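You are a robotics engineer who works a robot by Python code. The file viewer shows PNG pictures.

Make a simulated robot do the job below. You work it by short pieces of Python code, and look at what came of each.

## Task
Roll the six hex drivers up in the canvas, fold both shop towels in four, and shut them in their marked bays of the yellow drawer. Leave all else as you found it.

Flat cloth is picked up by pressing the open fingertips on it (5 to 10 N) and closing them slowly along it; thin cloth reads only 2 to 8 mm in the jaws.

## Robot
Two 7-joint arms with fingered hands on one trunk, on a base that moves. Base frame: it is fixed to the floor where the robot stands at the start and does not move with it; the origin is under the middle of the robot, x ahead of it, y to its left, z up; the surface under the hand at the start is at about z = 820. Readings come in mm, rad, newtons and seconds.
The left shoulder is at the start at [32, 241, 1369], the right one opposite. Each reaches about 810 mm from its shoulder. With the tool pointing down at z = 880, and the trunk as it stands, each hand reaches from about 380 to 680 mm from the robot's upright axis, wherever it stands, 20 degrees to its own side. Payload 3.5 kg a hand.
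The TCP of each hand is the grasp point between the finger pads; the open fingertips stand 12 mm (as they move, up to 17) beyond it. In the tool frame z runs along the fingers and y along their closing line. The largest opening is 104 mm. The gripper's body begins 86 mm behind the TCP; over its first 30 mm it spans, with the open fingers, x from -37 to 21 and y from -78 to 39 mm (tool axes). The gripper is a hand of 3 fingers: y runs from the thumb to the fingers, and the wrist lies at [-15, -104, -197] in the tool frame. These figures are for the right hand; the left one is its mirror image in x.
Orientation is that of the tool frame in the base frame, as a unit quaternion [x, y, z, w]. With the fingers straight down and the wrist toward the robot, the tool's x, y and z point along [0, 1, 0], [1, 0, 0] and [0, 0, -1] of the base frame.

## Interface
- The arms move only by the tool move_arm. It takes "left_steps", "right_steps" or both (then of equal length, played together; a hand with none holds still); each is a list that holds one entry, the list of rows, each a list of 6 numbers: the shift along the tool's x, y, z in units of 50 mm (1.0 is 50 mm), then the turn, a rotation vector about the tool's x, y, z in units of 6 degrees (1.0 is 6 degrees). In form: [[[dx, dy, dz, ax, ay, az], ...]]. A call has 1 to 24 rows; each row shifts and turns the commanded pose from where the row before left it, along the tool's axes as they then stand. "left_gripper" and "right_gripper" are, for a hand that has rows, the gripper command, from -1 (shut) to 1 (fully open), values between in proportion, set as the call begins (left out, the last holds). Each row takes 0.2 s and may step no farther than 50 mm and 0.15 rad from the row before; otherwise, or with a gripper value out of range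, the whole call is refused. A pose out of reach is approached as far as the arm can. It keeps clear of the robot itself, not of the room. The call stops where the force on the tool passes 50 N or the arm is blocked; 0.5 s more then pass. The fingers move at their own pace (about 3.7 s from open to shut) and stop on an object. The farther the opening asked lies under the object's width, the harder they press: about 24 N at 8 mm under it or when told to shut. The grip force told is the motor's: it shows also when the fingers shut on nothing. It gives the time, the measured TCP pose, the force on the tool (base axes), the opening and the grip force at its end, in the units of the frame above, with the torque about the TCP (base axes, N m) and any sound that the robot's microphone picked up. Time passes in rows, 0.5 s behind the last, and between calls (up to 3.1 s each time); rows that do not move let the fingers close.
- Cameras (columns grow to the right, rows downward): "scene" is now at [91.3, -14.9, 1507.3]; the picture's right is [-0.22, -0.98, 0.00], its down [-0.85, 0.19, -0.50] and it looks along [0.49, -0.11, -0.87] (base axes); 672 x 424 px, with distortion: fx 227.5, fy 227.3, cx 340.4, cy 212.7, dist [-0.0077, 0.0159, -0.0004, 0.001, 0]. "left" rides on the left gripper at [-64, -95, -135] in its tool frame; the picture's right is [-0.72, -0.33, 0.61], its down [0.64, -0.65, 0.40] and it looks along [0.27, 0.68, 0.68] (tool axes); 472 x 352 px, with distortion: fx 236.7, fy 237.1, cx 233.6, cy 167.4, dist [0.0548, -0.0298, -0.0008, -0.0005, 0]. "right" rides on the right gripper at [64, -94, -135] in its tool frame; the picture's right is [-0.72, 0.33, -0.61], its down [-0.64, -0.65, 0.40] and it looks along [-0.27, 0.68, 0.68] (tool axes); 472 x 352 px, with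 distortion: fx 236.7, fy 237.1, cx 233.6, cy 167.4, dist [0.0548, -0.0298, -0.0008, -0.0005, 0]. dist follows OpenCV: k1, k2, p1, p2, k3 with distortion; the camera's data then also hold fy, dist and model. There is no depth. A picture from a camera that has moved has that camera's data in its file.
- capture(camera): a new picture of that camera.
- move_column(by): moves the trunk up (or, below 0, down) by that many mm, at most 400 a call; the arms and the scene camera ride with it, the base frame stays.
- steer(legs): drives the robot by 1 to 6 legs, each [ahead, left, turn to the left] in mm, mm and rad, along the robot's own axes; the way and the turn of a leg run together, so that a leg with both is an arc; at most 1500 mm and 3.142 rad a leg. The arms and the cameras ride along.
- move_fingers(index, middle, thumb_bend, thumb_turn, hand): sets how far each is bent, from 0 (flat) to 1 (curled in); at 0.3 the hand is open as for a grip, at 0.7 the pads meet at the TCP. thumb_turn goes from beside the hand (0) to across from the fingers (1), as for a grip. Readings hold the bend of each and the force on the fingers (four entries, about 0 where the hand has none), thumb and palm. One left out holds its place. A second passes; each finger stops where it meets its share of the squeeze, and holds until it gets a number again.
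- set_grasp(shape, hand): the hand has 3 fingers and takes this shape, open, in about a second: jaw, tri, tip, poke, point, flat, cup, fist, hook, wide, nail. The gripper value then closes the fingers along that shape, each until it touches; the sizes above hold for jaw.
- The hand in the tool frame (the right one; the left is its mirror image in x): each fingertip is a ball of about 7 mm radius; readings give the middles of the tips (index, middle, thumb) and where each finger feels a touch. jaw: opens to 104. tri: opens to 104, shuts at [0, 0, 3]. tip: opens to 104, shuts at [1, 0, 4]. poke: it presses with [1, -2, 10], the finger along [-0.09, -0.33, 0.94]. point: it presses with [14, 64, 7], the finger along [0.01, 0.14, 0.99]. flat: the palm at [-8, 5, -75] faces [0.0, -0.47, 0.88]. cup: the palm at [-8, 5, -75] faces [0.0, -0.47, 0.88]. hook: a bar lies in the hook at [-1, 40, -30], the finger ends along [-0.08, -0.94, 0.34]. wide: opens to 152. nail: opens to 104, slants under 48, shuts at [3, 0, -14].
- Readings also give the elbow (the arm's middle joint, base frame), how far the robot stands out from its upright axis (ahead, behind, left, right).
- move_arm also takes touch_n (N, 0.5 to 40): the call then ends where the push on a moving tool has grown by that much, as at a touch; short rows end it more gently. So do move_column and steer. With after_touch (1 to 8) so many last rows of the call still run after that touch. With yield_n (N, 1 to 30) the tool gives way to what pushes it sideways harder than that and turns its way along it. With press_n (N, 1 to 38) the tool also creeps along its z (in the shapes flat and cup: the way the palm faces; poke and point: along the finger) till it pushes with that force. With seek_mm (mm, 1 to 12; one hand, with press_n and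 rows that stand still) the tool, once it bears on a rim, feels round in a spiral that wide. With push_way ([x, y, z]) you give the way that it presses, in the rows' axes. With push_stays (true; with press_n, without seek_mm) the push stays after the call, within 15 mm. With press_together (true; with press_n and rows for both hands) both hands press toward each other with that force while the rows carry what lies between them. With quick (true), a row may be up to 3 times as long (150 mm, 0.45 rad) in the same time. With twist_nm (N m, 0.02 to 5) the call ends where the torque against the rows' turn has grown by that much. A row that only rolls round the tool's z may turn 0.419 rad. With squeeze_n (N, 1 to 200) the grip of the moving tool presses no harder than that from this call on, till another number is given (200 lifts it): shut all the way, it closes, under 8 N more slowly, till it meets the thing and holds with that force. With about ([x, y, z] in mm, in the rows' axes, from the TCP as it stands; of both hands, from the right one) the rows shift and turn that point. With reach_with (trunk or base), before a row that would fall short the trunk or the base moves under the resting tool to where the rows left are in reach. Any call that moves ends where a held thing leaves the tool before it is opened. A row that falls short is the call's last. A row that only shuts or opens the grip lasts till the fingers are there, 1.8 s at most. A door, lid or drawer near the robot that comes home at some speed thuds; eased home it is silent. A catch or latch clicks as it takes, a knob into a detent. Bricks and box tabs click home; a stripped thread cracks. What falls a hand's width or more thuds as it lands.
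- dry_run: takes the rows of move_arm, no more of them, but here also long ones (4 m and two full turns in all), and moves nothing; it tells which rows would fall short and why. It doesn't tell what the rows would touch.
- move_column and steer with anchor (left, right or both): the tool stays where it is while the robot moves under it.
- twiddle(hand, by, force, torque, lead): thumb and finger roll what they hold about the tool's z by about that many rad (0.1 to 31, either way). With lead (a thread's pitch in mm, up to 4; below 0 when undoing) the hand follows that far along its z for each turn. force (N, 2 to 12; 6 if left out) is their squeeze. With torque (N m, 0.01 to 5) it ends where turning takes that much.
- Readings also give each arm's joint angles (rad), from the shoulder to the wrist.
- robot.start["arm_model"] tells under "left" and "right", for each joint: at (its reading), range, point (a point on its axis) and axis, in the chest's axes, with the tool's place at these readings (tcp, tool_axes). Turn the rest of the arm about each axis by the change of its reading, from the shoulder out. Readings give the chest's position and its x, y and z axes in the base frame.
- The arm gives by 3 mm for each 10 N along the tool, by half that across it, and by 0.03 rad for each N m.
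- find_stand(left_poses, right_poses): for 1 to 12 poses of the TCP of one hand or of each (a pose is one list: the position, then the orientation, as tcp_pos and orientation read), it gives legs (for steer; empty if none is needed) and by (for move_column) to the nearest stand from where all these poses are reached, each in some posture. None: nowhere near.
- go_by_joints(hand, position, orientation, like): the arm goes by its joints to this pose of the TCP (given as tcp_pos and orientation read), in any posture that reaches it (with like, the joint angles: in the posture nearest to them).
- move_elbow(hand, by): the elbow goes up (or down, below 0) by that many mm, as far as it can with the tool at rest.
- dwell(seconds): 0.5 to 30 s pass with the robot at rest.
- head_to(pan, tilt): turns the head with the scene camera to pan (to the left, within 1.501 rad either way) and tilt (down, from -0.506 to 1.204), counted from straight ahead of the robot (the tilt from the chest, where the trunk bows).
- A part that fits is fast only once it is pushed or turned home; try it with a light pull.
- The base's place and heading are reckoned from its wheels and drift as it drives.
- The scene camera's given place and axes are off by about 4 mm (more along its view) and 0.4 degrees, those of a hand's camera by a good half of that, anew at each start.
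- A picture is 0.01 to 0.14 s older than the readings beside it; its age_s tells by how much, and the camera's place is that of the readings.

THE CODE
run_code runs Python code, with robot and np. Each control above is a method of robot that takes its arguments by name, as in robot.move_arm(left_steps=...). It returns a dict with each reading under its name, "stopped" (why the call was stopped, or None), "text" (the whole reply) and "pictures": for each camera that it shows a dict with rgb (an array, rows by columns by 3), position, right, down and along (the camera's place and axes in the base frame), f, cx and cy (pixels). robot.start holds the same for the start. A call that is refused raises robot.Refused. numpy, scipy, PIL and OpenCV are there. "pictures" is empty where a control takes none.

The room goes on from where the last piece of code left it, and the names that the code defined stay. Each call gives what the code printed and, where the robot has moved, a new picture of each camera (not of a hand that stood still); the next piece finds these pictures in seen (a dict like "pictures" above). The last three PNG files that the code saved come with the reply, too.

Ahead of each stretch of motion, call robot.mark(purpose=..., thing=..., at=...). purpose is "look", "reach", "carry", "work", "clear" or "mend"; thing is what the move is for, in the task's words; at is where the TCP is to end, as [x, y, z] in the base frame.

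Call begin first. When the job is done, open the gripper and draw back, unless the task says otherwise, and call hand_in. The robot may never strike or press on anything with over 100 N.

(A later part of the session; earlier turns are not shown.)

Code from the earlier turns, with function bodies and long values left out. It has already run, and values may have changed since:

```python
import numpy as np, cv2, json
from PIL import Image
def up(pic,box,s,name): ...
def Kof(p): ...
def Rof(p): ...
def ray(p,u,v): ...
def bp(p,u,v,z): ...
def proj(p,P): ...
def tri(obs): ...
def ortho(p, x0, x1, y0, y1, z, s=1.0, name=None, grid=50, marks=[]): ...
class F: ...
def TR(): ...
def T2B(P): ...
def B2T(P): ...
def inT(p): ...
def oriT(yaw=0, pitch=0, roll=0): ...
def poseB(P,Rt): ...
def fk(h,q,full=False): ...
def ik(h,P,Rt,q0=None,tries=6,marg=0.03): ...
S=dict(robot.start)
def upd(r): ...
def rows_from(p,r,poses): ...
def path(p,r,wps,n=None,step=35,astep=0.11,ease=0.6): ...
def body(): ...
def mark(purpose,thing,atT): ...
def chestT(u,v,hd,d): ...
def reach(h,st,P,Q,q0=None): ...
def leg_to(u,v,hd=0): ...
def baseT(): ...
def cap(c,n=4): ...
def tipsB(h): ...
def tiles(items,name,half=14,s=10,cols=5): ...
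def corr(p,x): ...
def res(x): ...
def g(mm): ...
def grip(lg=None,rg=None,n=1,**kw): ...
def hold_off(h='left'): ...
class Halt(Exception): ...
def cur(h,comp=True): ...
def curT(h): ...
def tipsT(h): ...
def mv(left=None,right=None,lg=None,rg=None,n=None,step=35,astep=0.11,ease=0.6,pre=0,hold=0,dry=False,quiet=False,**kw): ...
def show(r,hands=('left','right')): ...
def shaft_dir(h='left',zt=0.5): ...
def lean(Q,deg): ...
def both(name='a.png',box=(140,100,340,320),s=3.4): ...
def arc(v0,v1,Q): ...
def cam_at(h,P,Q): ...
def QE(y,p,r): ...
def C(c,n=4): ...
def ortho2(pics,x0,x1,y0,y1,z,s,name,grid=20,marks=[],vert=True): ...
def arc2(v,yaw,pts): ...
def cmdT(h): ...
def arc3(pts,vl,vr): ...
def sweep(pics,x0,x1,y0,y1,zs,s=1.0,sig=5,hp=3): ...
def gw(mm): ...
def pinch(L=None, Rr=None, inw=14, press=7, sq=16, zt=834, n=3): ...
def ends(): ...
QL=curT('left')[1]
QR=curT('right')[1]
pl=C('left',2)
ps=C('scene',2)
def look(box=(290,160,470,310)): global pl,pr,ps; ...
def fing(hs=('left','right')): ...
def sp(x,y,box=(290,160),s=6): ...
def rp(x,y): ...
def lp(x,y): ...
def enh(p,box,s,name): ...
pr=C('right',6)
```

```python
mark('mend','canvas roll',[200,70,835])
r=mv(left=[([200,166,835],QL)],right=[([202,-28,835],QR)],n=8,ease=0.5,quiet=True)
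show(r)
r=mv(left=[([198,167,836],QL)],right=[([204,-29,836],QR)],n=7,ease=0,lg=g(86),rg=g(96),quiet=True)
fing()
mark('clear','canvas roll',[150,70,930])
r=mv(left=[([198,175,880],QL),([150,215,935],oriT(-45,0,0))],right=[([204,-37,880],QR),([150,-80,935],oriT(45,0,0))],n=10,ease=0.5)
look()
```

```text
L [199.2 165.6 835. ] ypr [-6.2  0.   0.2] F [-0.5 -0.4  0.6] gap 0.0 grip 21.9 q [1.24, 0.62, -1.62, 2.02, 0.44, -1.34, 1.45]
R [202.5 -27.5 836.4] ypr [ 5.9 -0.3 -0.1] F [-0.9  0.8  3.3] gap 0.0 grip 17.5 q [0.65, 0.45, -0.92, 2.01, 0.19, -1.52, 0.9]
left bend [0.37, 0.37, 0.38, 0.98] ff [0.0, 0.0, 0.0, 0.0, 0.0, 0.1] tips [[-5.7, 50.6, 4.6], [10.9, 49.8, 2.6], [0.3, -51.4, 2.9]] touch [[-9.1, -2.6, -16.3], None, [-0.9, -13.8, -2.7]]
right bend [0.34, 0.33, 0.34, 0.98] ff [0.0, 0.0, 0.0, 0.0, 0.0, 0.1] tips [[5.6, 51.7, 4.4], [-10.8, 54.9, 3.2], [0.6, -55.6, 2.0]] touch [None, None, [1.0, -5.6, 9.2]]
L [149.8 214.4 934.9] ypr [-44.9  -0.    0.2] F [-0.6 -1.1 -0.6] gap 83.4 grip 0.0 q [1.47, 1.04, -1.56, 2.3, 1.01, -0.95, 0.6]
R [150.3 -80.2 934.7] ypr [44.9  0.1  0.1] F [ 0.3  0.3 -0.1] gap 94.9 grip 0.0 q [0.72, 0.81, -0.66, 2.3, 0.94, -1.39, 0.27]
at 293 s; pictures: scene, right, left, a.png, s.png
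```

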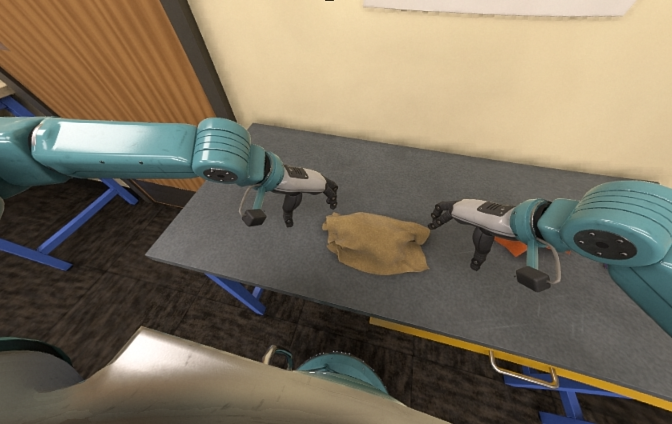

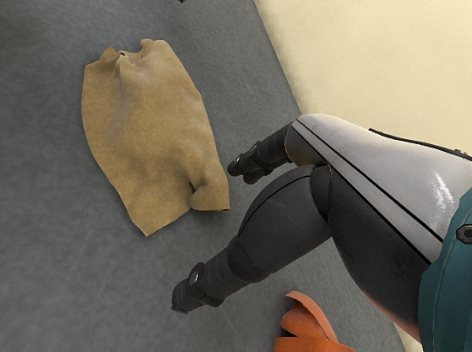

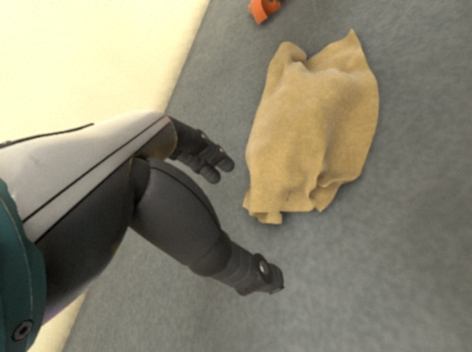

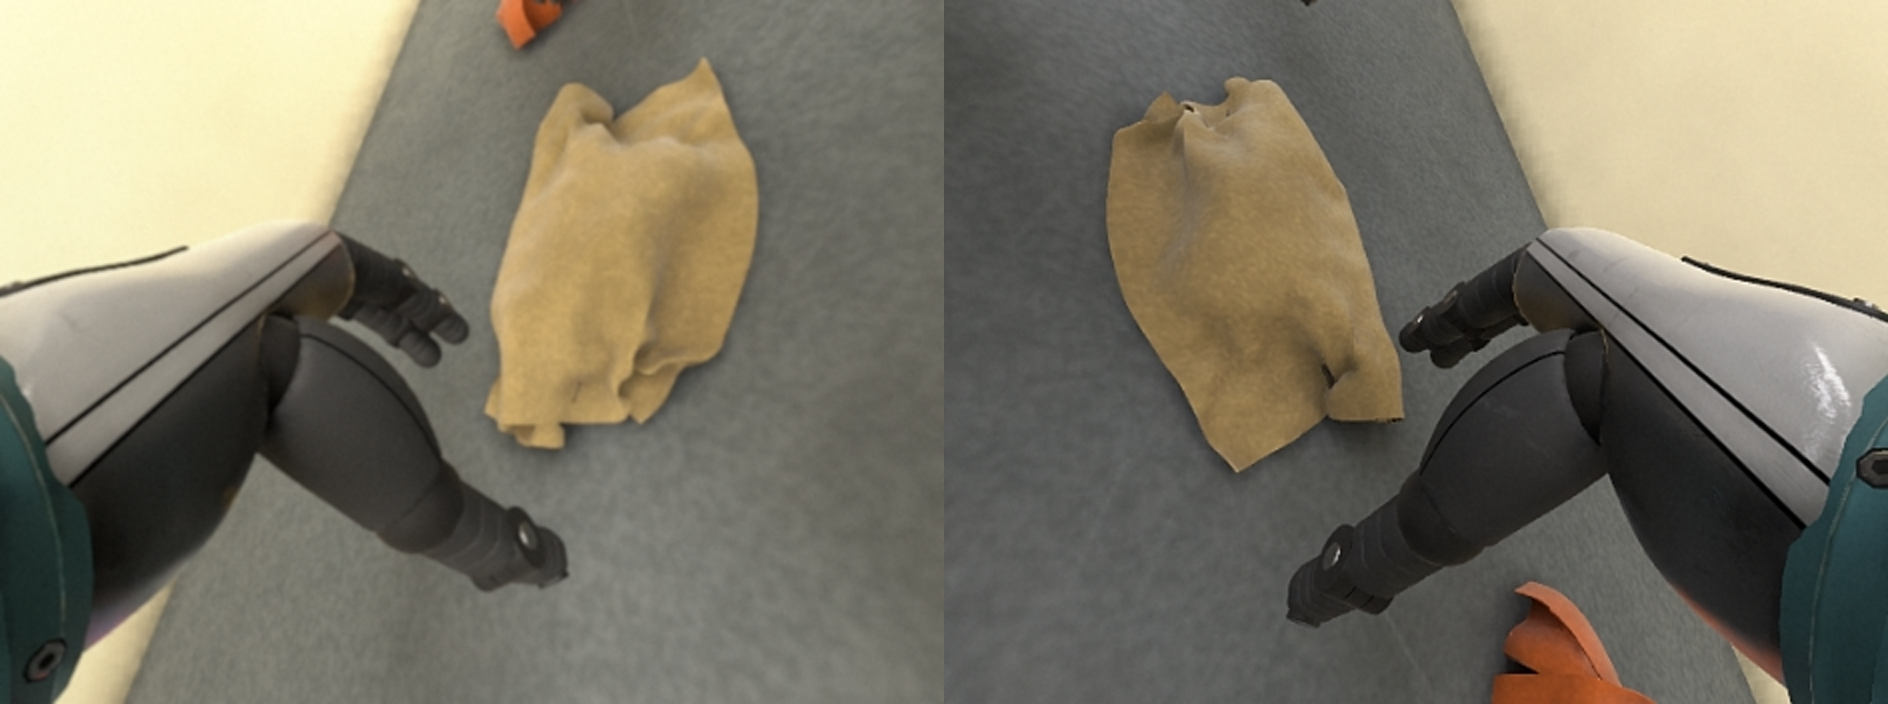

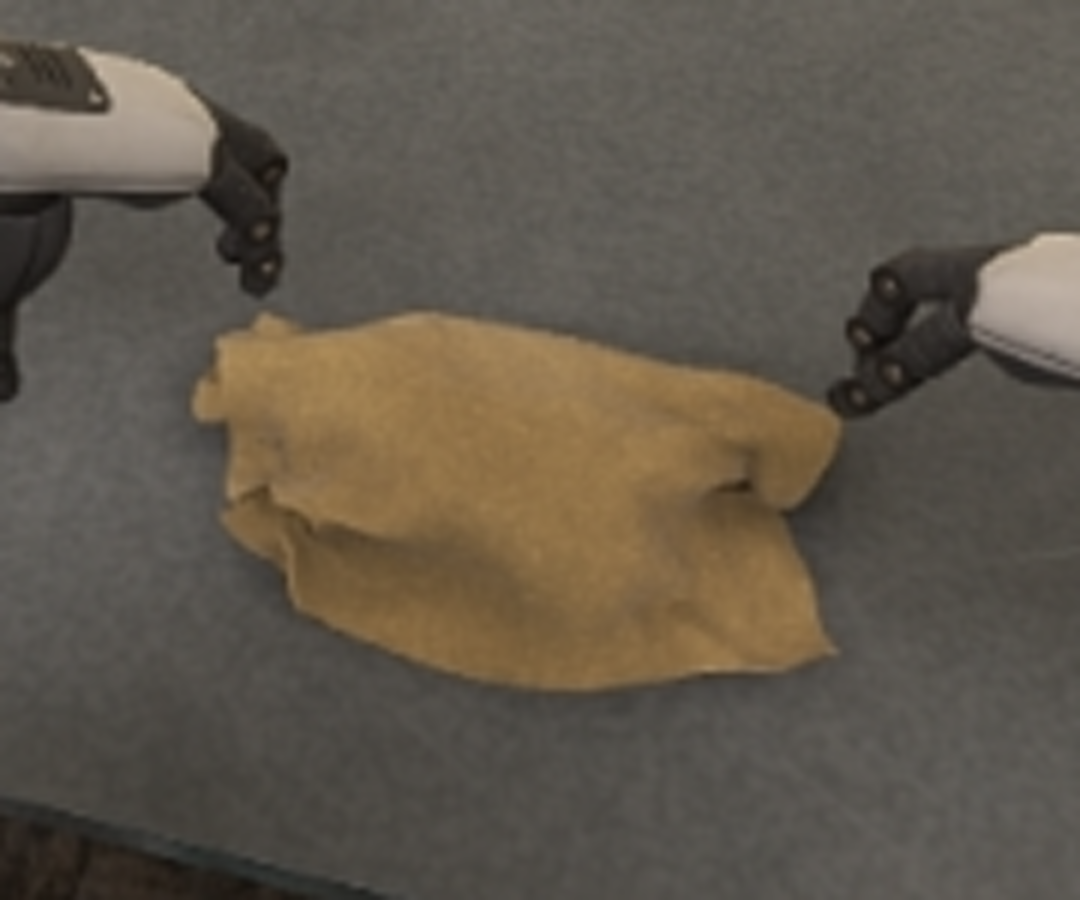

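```python
pl=C('left',4); pr=C('right',4); ps=C('scene',4)
ortho2([ps,pl,pr],60,300,-110,240,823,2.2,'o.png')
enh(pr,(60,20,260,250),5,'r.png'); enh(pl,(220,10,400,240),5,'l.png')
```

```text
at 293 s; pictures: o.png, r.png, l.png
```

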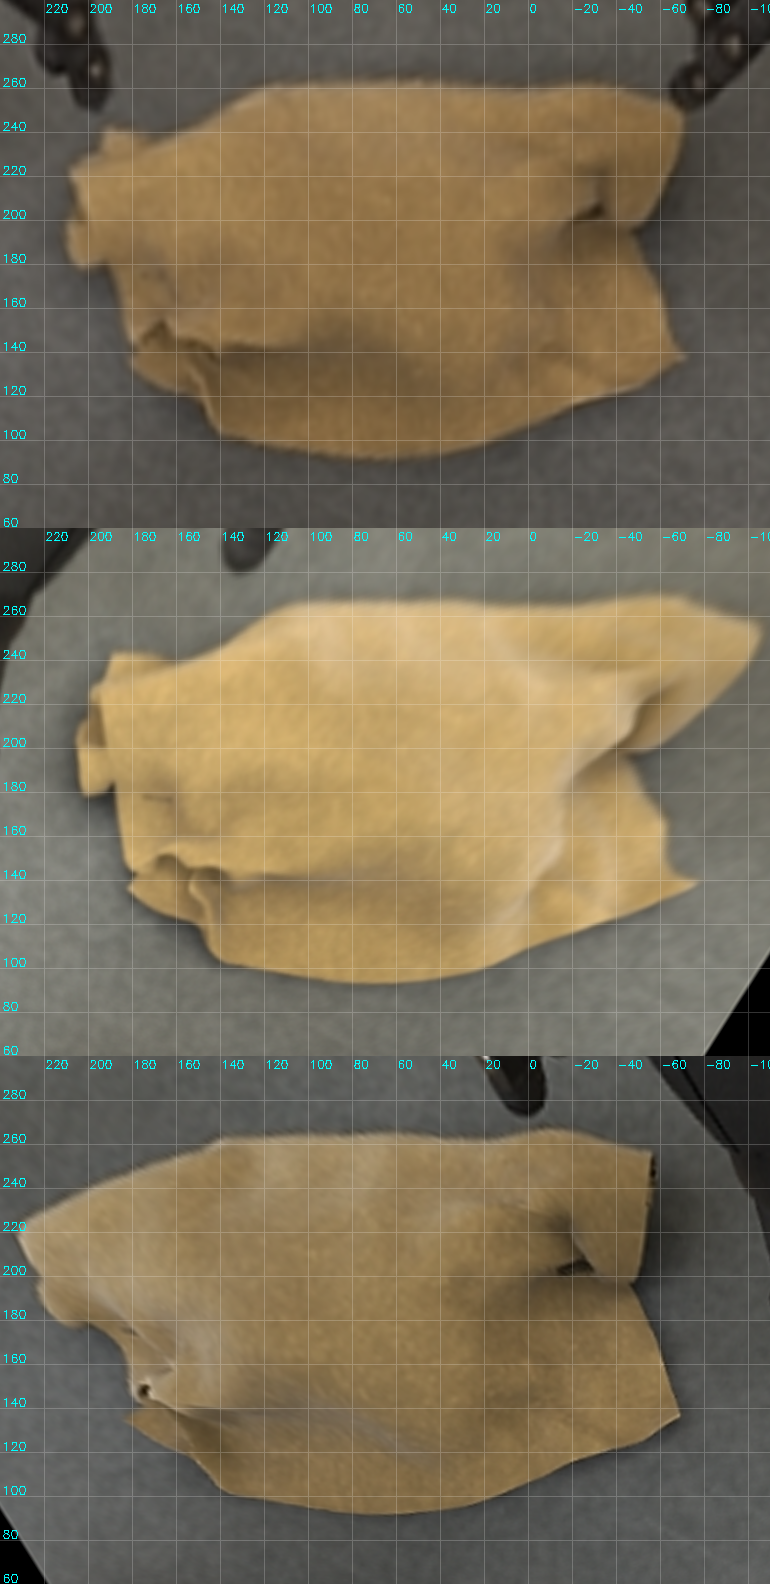

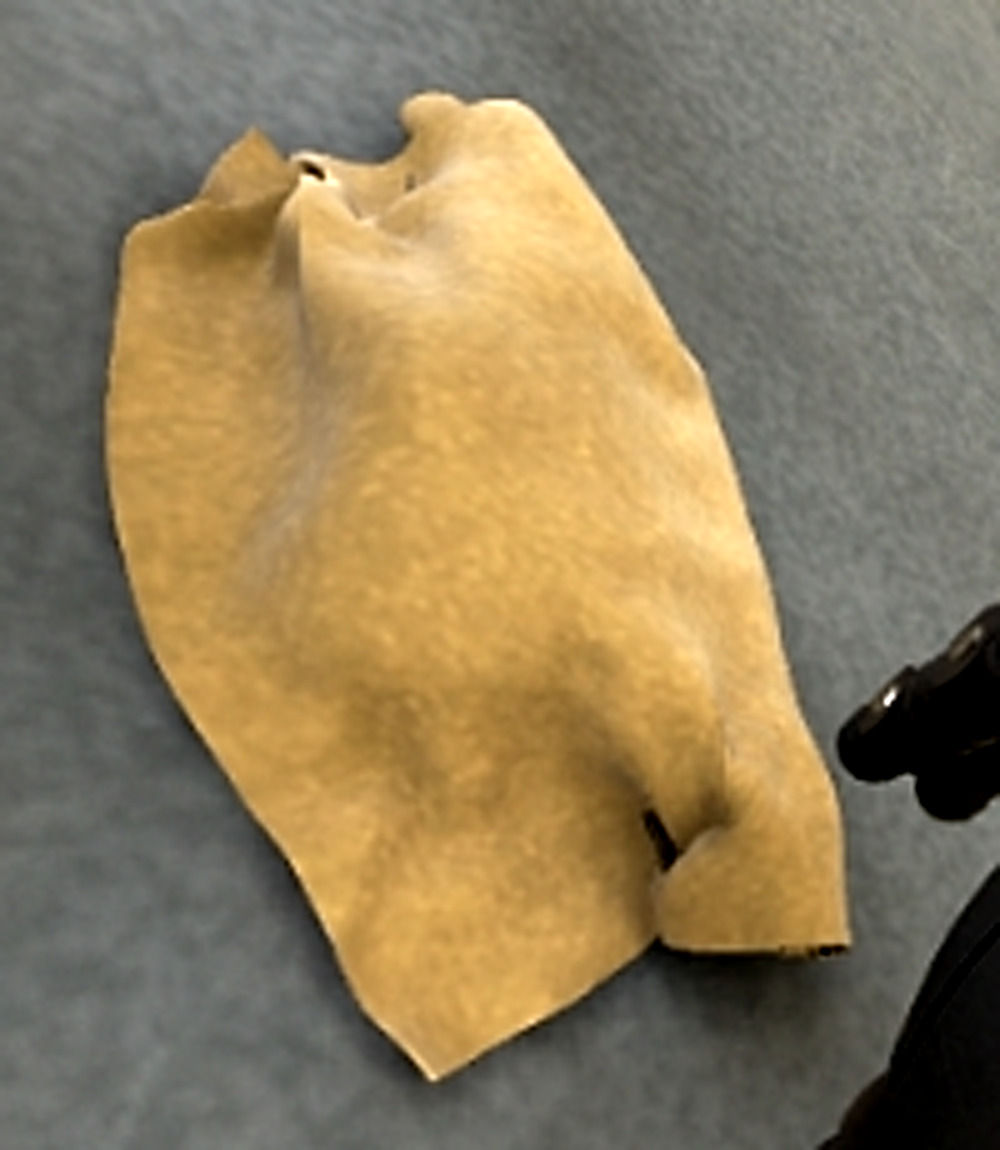

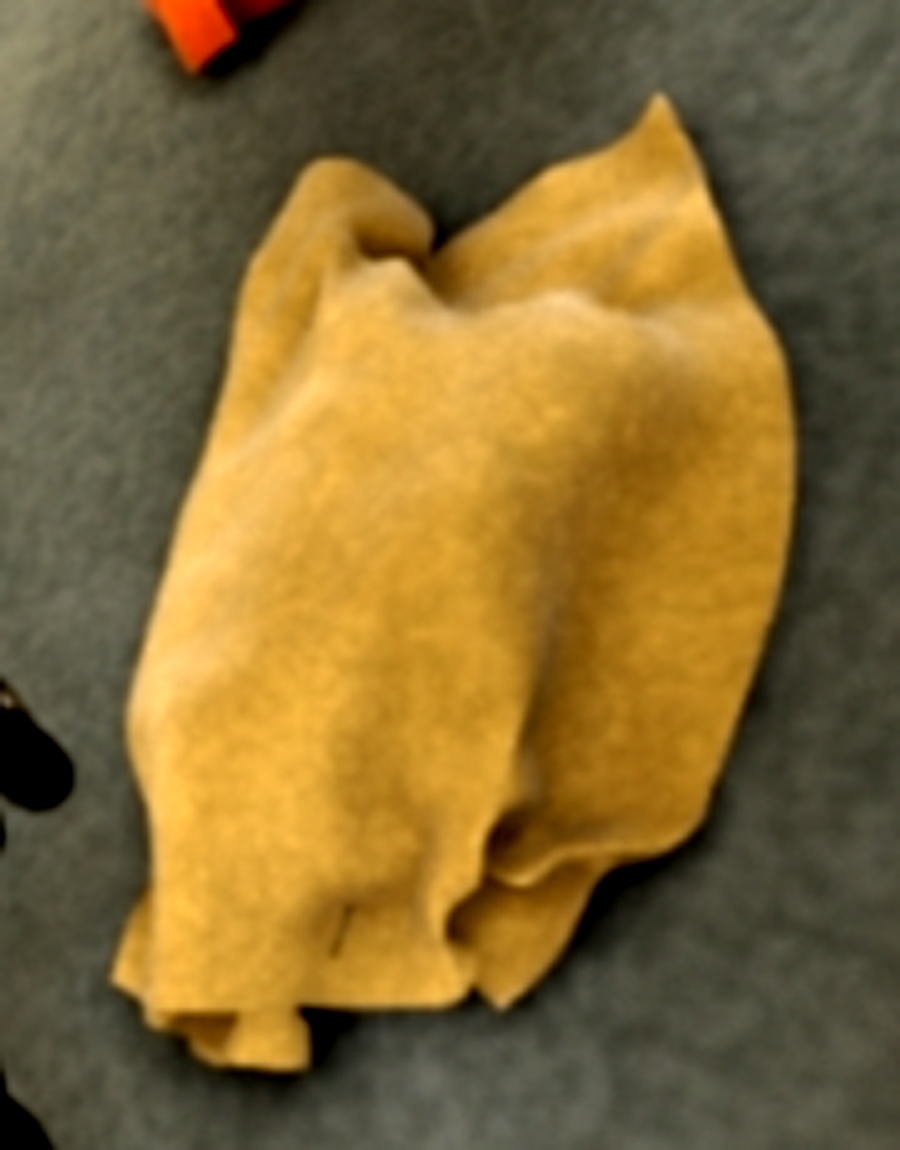

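```python
QL=oriT(-96,0.5,0); QR=oriT(102,0.5,0)
mark('mend','canvas',[113,106,833])
r=mv(left=[([116,125,890],oriT(-85,0.5,0)),([113,106,856],QL)],right=[([135,-45,890],oriT(90,0.5,0)),([139,-31,856],QR)],n=11,lg=g(40),rg=g(34),ease=0.5)
pl=C('left',2); pr=C('right',2)
both('a.png')
for h in('left','right'): print(tipsT(h))
```

```text
L [111.8 106.5 856.3] ypr [-95.9   0.6  -0.5] F [-0.5 -0.  -1. ] gap 38.6 grip 0.1 q [1.41, 0.64, -1.69, 1.92, 1.52, -0.8, -0.48]
R [139.  -30.5 856.3] ypr [102.2   0.5   0.1] F [-0.9  0.3  0.3] gap 33.4 grip 0.1 q [0.84, 0.61, -0.88, 1.82, 1.41, -1.39, -0.88]
[[103.2  80.4 851.9]
 [120.1  78.7 851.3]
 [114.8 134.8 854. ]]
[[127.9  -9.1 852.2]
 [144.9  -4.9 851.8]
 [144.6 -54.9 854.2]]
at 296 s; pictures: scene, right, left, a.png
```

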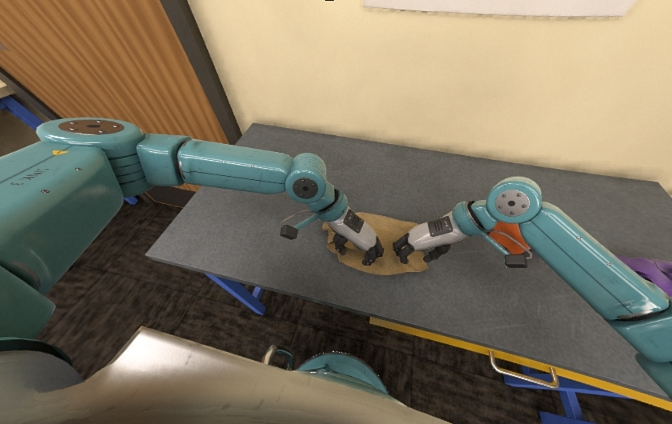

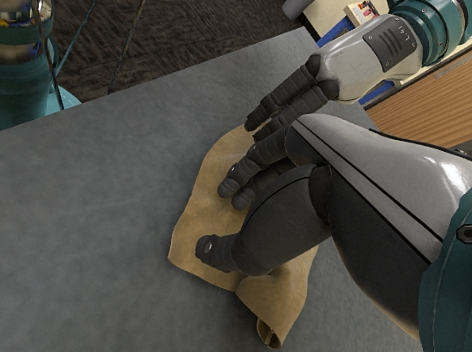

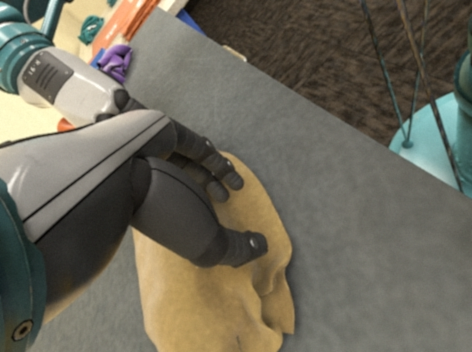

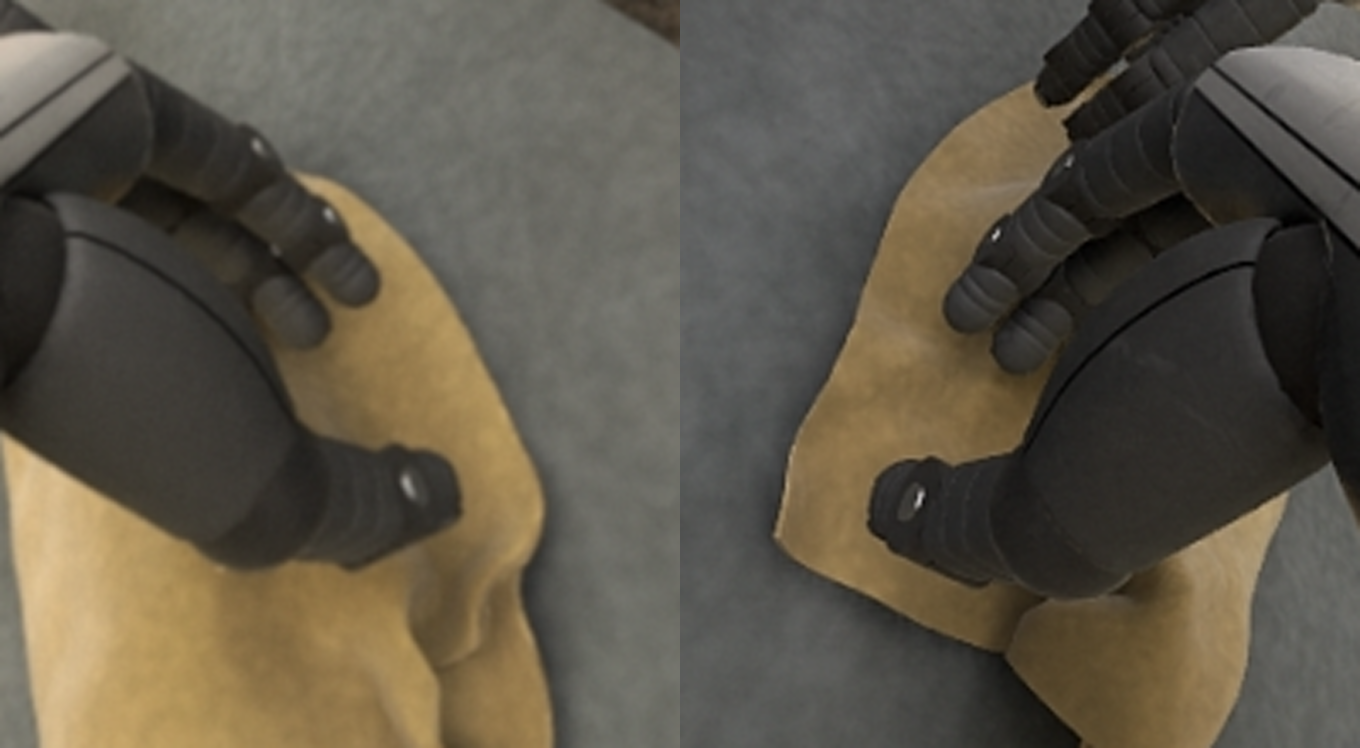

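```python
r=pinch(L=(114,108,QL),Rr=(138,-33,QR),inw=(8,4))
```

```text
L [114.   99.2 832.9] ypr [-95.7   0.3   0.3] F [-0.7 -0.9  6.8] gap 0.0 grip 16.2 q [1.37, 0.6, -1.72, 1.87, 1.49, -0.74, -0.49]
R [137.3 -28.3 833. ] ypr [101.6   0.7  -0.3] F [0.6 1.1 6. ] gap 0.0 grip 16.3 q [0.8, 0.6, -0.9, 1.79, 1.37, -1.34, -0.91]
left [[-6.1, 7.8, 3.2], [11.2, 1.8, 4.1], [-0.8, -5.8, 3.2]]
right [[6.4, 8.3, 4.2], [-10.6, 2.1, 5.2], [1.0, -4.9, 4.3]]
at 300 s; pictures: scene, right, left
```

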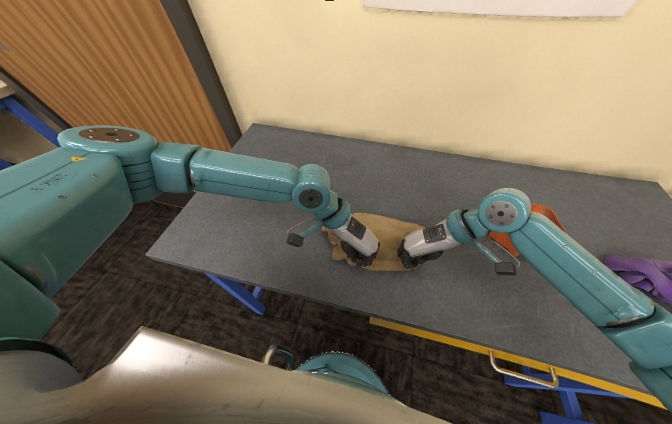

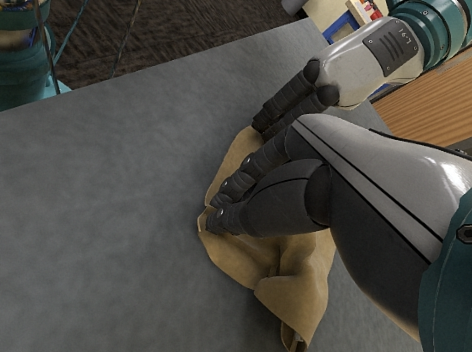

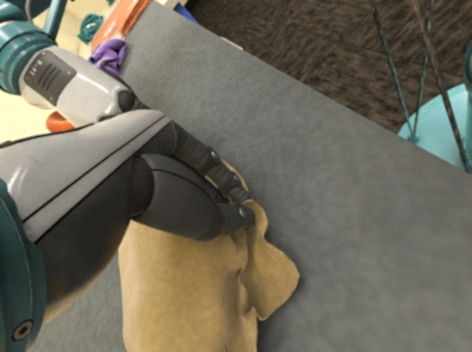

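```python
mark('mend','canvas',[255,35,950])
r=mv(left=[([125,99,880],QL),([175,100,940],QL),([255,100,962],oriT(-90,0.5,0))],right=[([147,-28,875],QR),([187,-28,925],QR),([257,-28,945],oriT(92,0.5,0))],n=14,ease=0.5)
look()
```

```text
L [255.7  99.6 959.7] ypr [-90.3   1.   -0.1] F [-0.4 -0.5 -0.7] gap 0.0 grip 15.9 q [1.59, 0.44, -1.52, 1.39, 1.87, -1.07, -0.74]
R [256.8 -28.  943.1] ypr [92.1  0.5  0.2] F [-0.7  0.5  0.2] gap 0.0 grip 16.1 q [1.15, 0.43, -0.82, 1.41, 1.46, -1.51, -0.85]
at 304 s; pictures: scene, right, left, a.png, s.png
```

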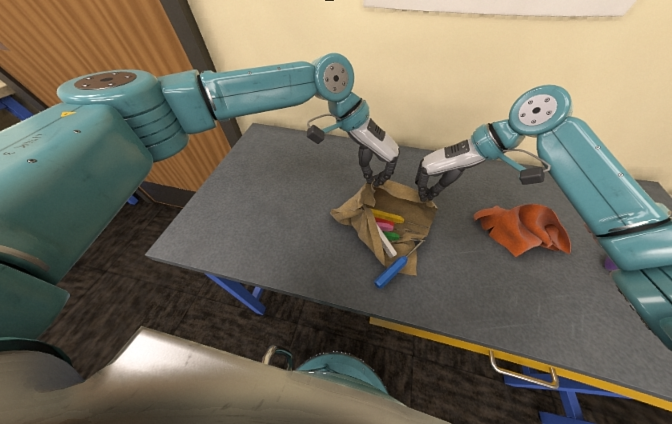

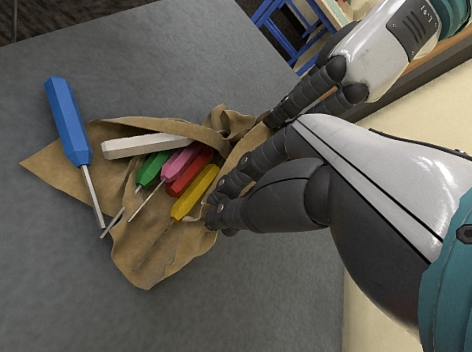

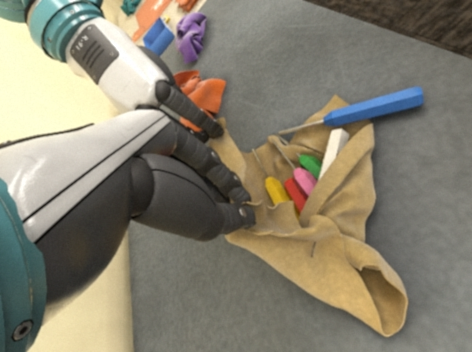

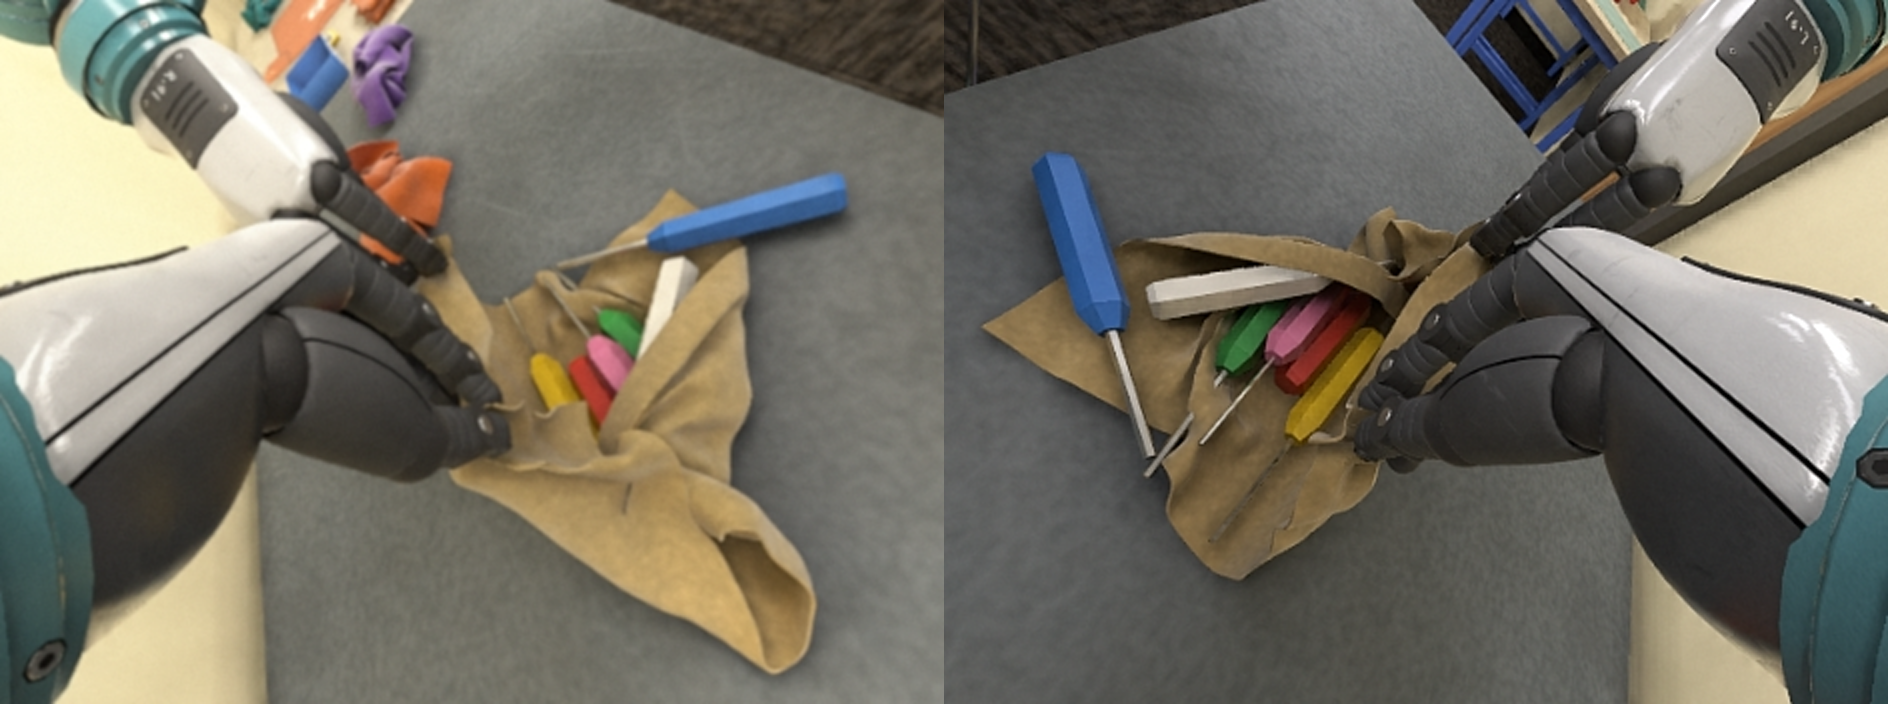

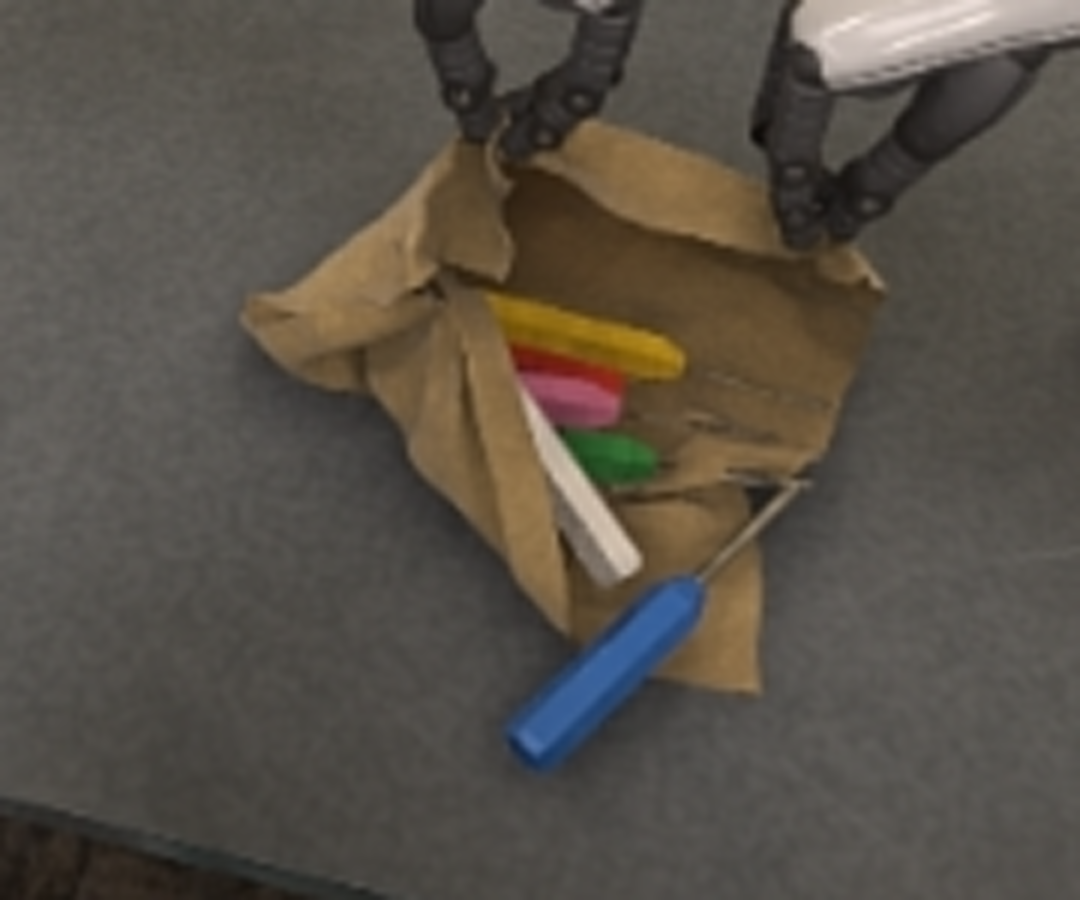

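```python
pl=C('left',6); pr=C('right',6); ps=C('scene',6)
enh(pr,(10,60,290,300),4.5,'r.png'); enh(pl,(210,80,440,345),4.5,'l.png'); enh(ps,(320,170,450,300),8,'s.png')
```

```text
at 304 s; pictures: r.png, l.png, s.png
```

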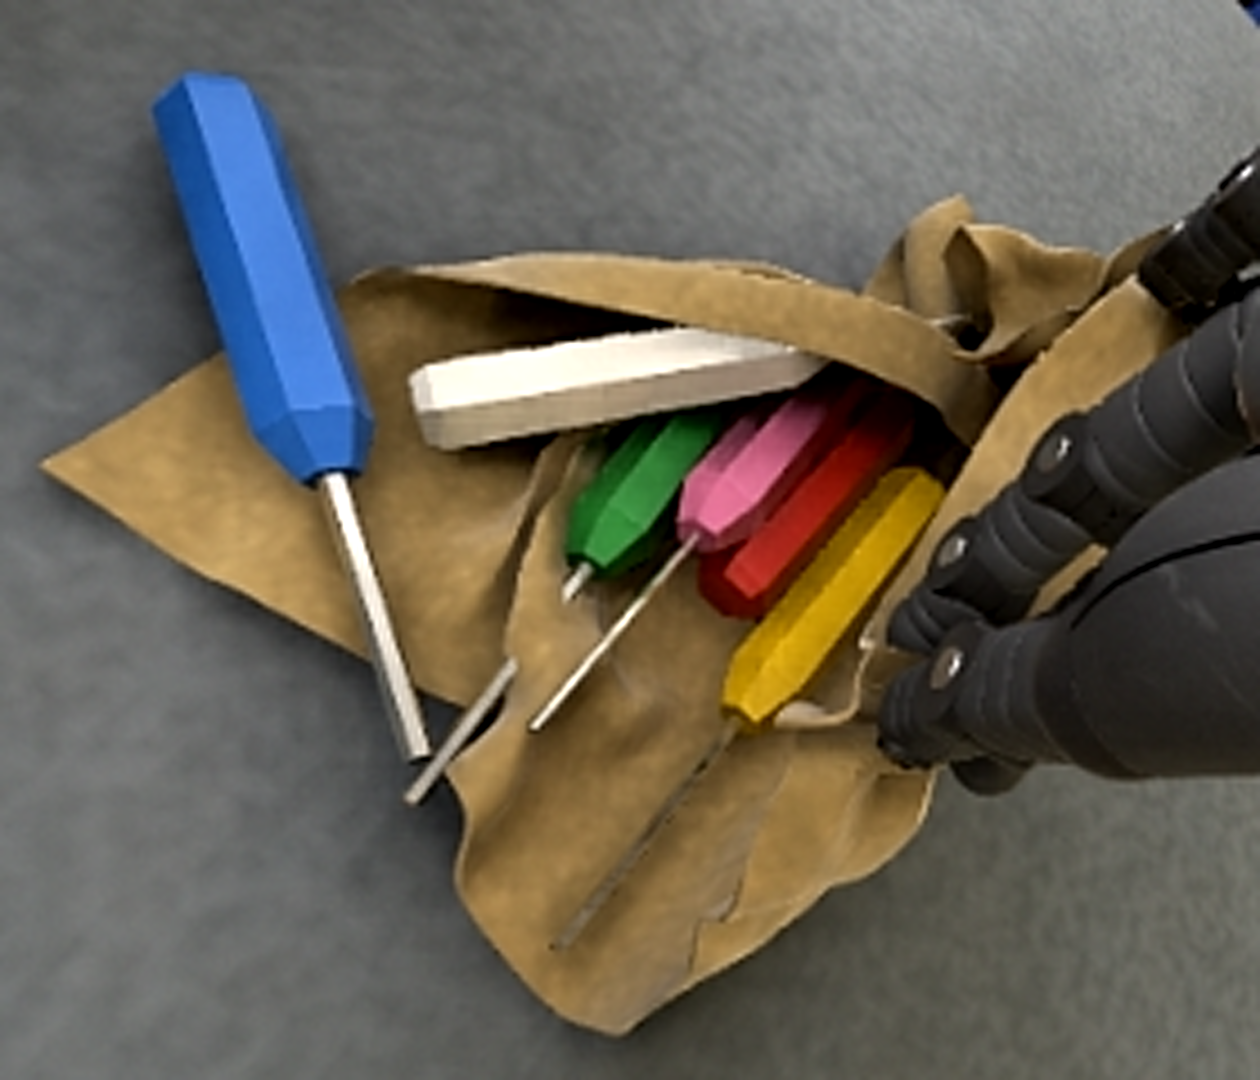

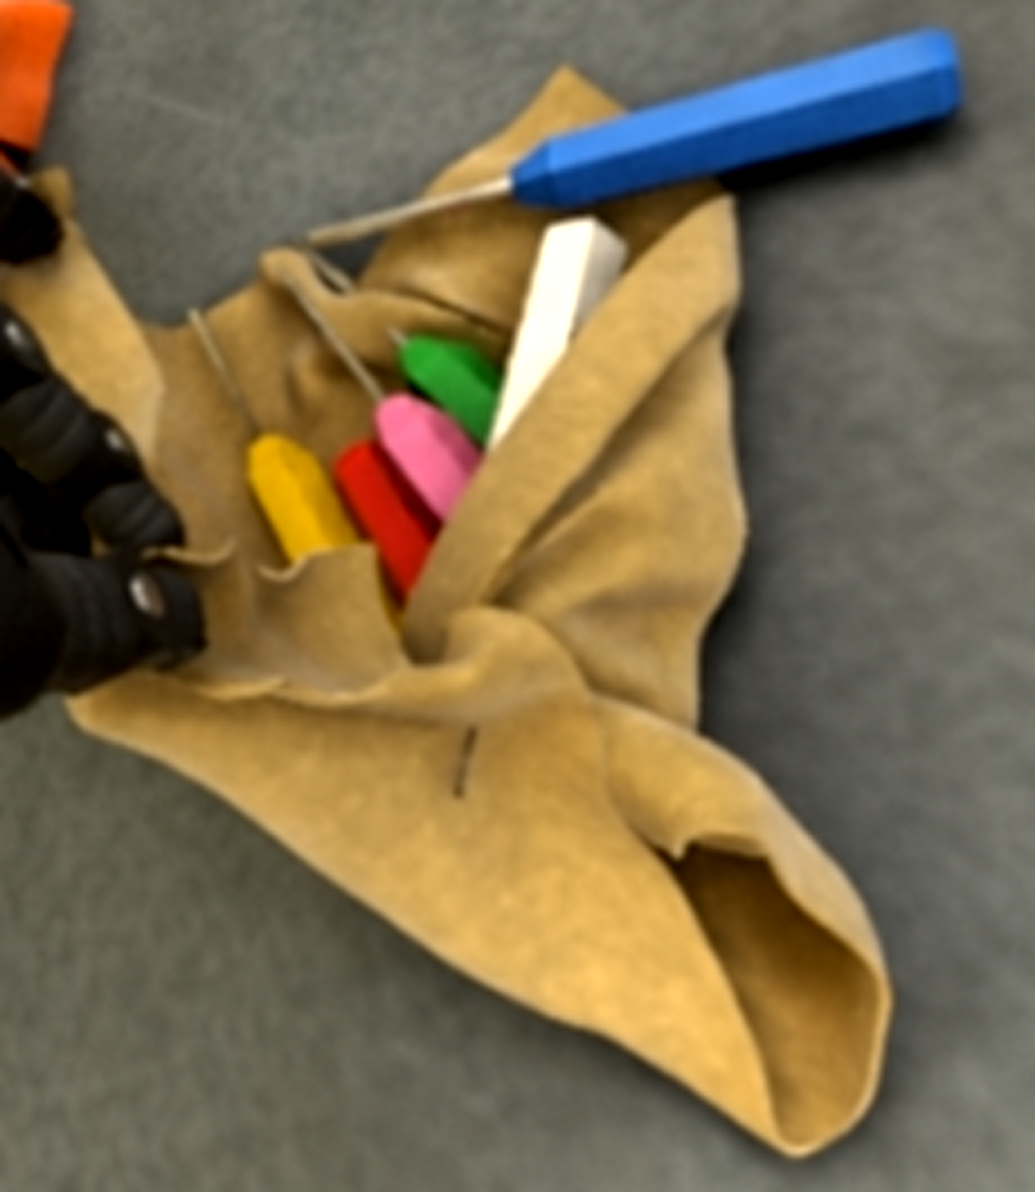

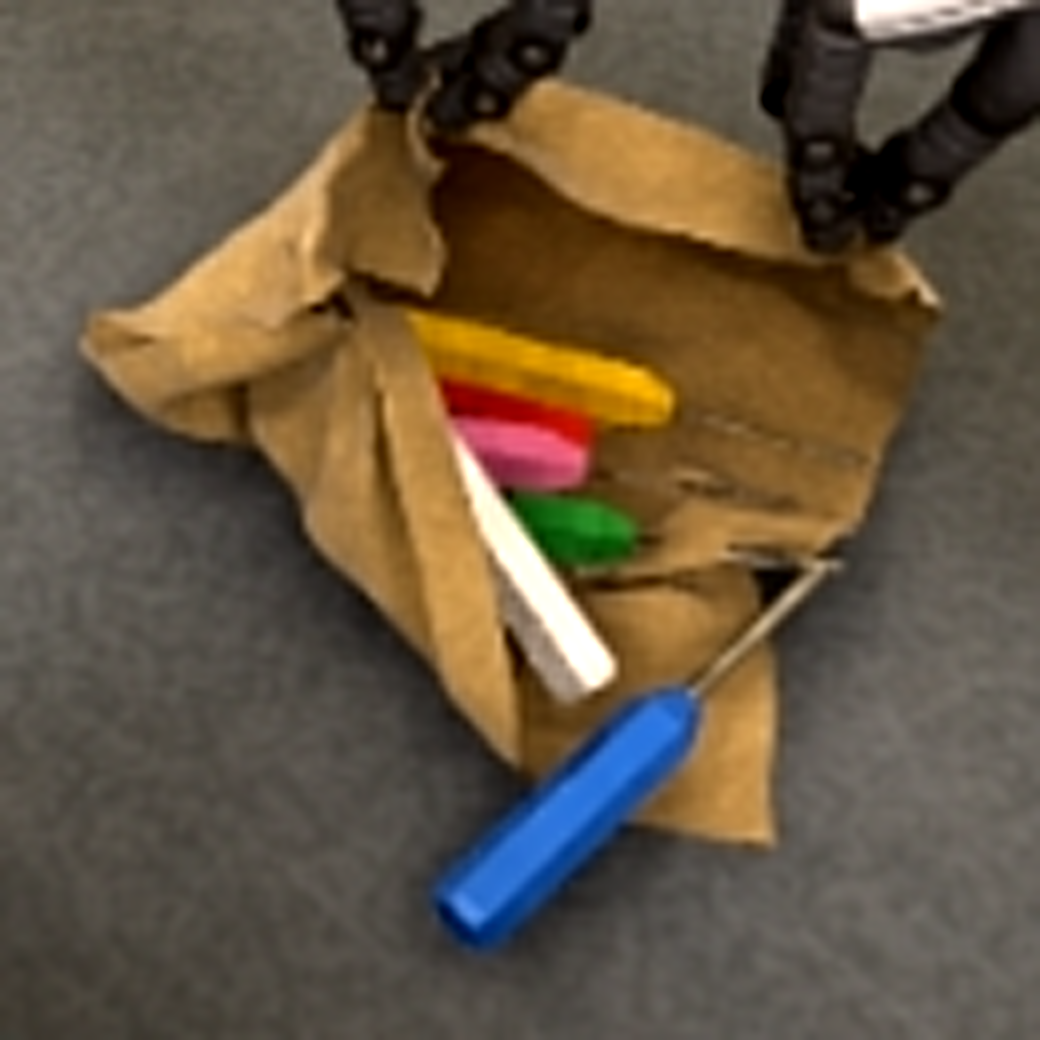

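```python
def cp(p,box,s): return lambda x,y:(p,box[0]+(x+.5)/s-.5,box[1]+(y+.5)/s-.5)
r_=cp(pr,(10,60),4.5); l_=cp(pl,(210,80),4.5); s_=cp(ps,(320,170),8)
for nm,o in dict(wbutt=[r_(425,408),l_(585,232),s_(590,682)],wshaft=[r_(960,322),l_(472,730),s_(340,303)],
  bbutt=[r_(197,92),l_(950,72),s_(465,918)],bfront=[r_(333,477),l_(512,186),s_(693,692)],btip=[r_(420,757),l_(310,240),s_(835,563)],
  gfront=[r_(587,565),l_(402,345),s_(637,538)],gtip=[r_(410,800),s_(840,567)],
  pfront=[r_(697,535),l_(380,402),s_(590,468)],ptip=[r_(535,727),l_(280,272)],
  yfront=[r_(738,718),l_(262,437),s_(675,408)],ytip=[r_(557,945),l_(194,313),s_(865,462)],rbutt=[r_(735,590),l_(352,455),s_(592,425)],
  corner=[r_(42,464),l_(566,67),s_(774,845)]).items():
    X,e=tri(o); print(nm,X,e)
```

```text
wbutt [147.5  14.7 830. ] [[-0.7, -1.1], [-0.5, 1.0], [0.3, 0.1]]
wshaft [235.5 117.8 876.2] [[1.6, 2.8], [1.3, -5.8], [-1.7, -0.4]]
bbutt [ 66.   41.7 828.9] [[2.2, 1.7], [-0.0, -1.8], [-0.3, 0.4]]
bfront [149.6 -13.8 832.7] [[0.7, 0.7], [-0.3, -0.7], [-0.4, 0.2]]
btip [203.1 -51.1 834.9] [[0.2, 1.6], [-0.7, -1.2], [-1.1, 0.2]]
gfront [201.1   6.6 832.5] [[0.2, 0.7], [1.3, -0.4], [0.2, -0.4]]
gtip [206.4 -56.5 830.4] [[-0.2, 0.0], [-0.0, -0.0]]
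pfront [215.5  25.4 844.5] [[0.1, 0.4], [1.1, -0.2], [0.2, -0.4]]
ptip [215.6 -36.1 846.2] [[0.6, 0.4], [0.4, -0.3]]
yfront [252.8  -0.5 833.4] [[-0.2, 0.0], [0.2, 0.0], [0.1, -0.1]]
ytip [249.2 -63.3 830.2] [[0.1, 0.4], [0.5, -0.2], [0.0, -0.2]]
rbutt [233.5  26.2 836.9] [[1.4, 0.0], [-0.8, -0.3], [-0.2, 0.8]]
corner [112.5 -42.7 822.9] [[0.2, 0.6], [0.1, -0.5], [-0.2, -0.0]]
at 304 s; pictures: none, as the robot has not moved
```

```python
mark('mend','canvas',[335,85,905])
QL=oriT(-85,0.5,0); QR=oriT(88,0.5,0)
r=mv(left=[([290,140,925],QL),([335,150,905],QL)],right=[([290,12,920],QR),([338,22,898],QR)],n=10,ease=0.5)
look((310,140,470,300))
```

```text
L [334.7 149.8 904.3] ypr [-85.1   0.5  -0.2] F [-0.8 -0.7 -0.7] gap 0.0 grip 15.8 q [1.48, 0.32, -1.44, 0.87, 1.92, -1.14, -1.08]
R [338.4  21.7 898. ] ypr [88.   0.9 -0.2] F [-0.3  0.4 -0.4] gap 0.0 grip 16.3 q [1.3, 0.1, -0.86, 0.72, 1.37, -1.36, -1.13]
at 308 s; pictures: scene, right, left, a.png, s.png
```

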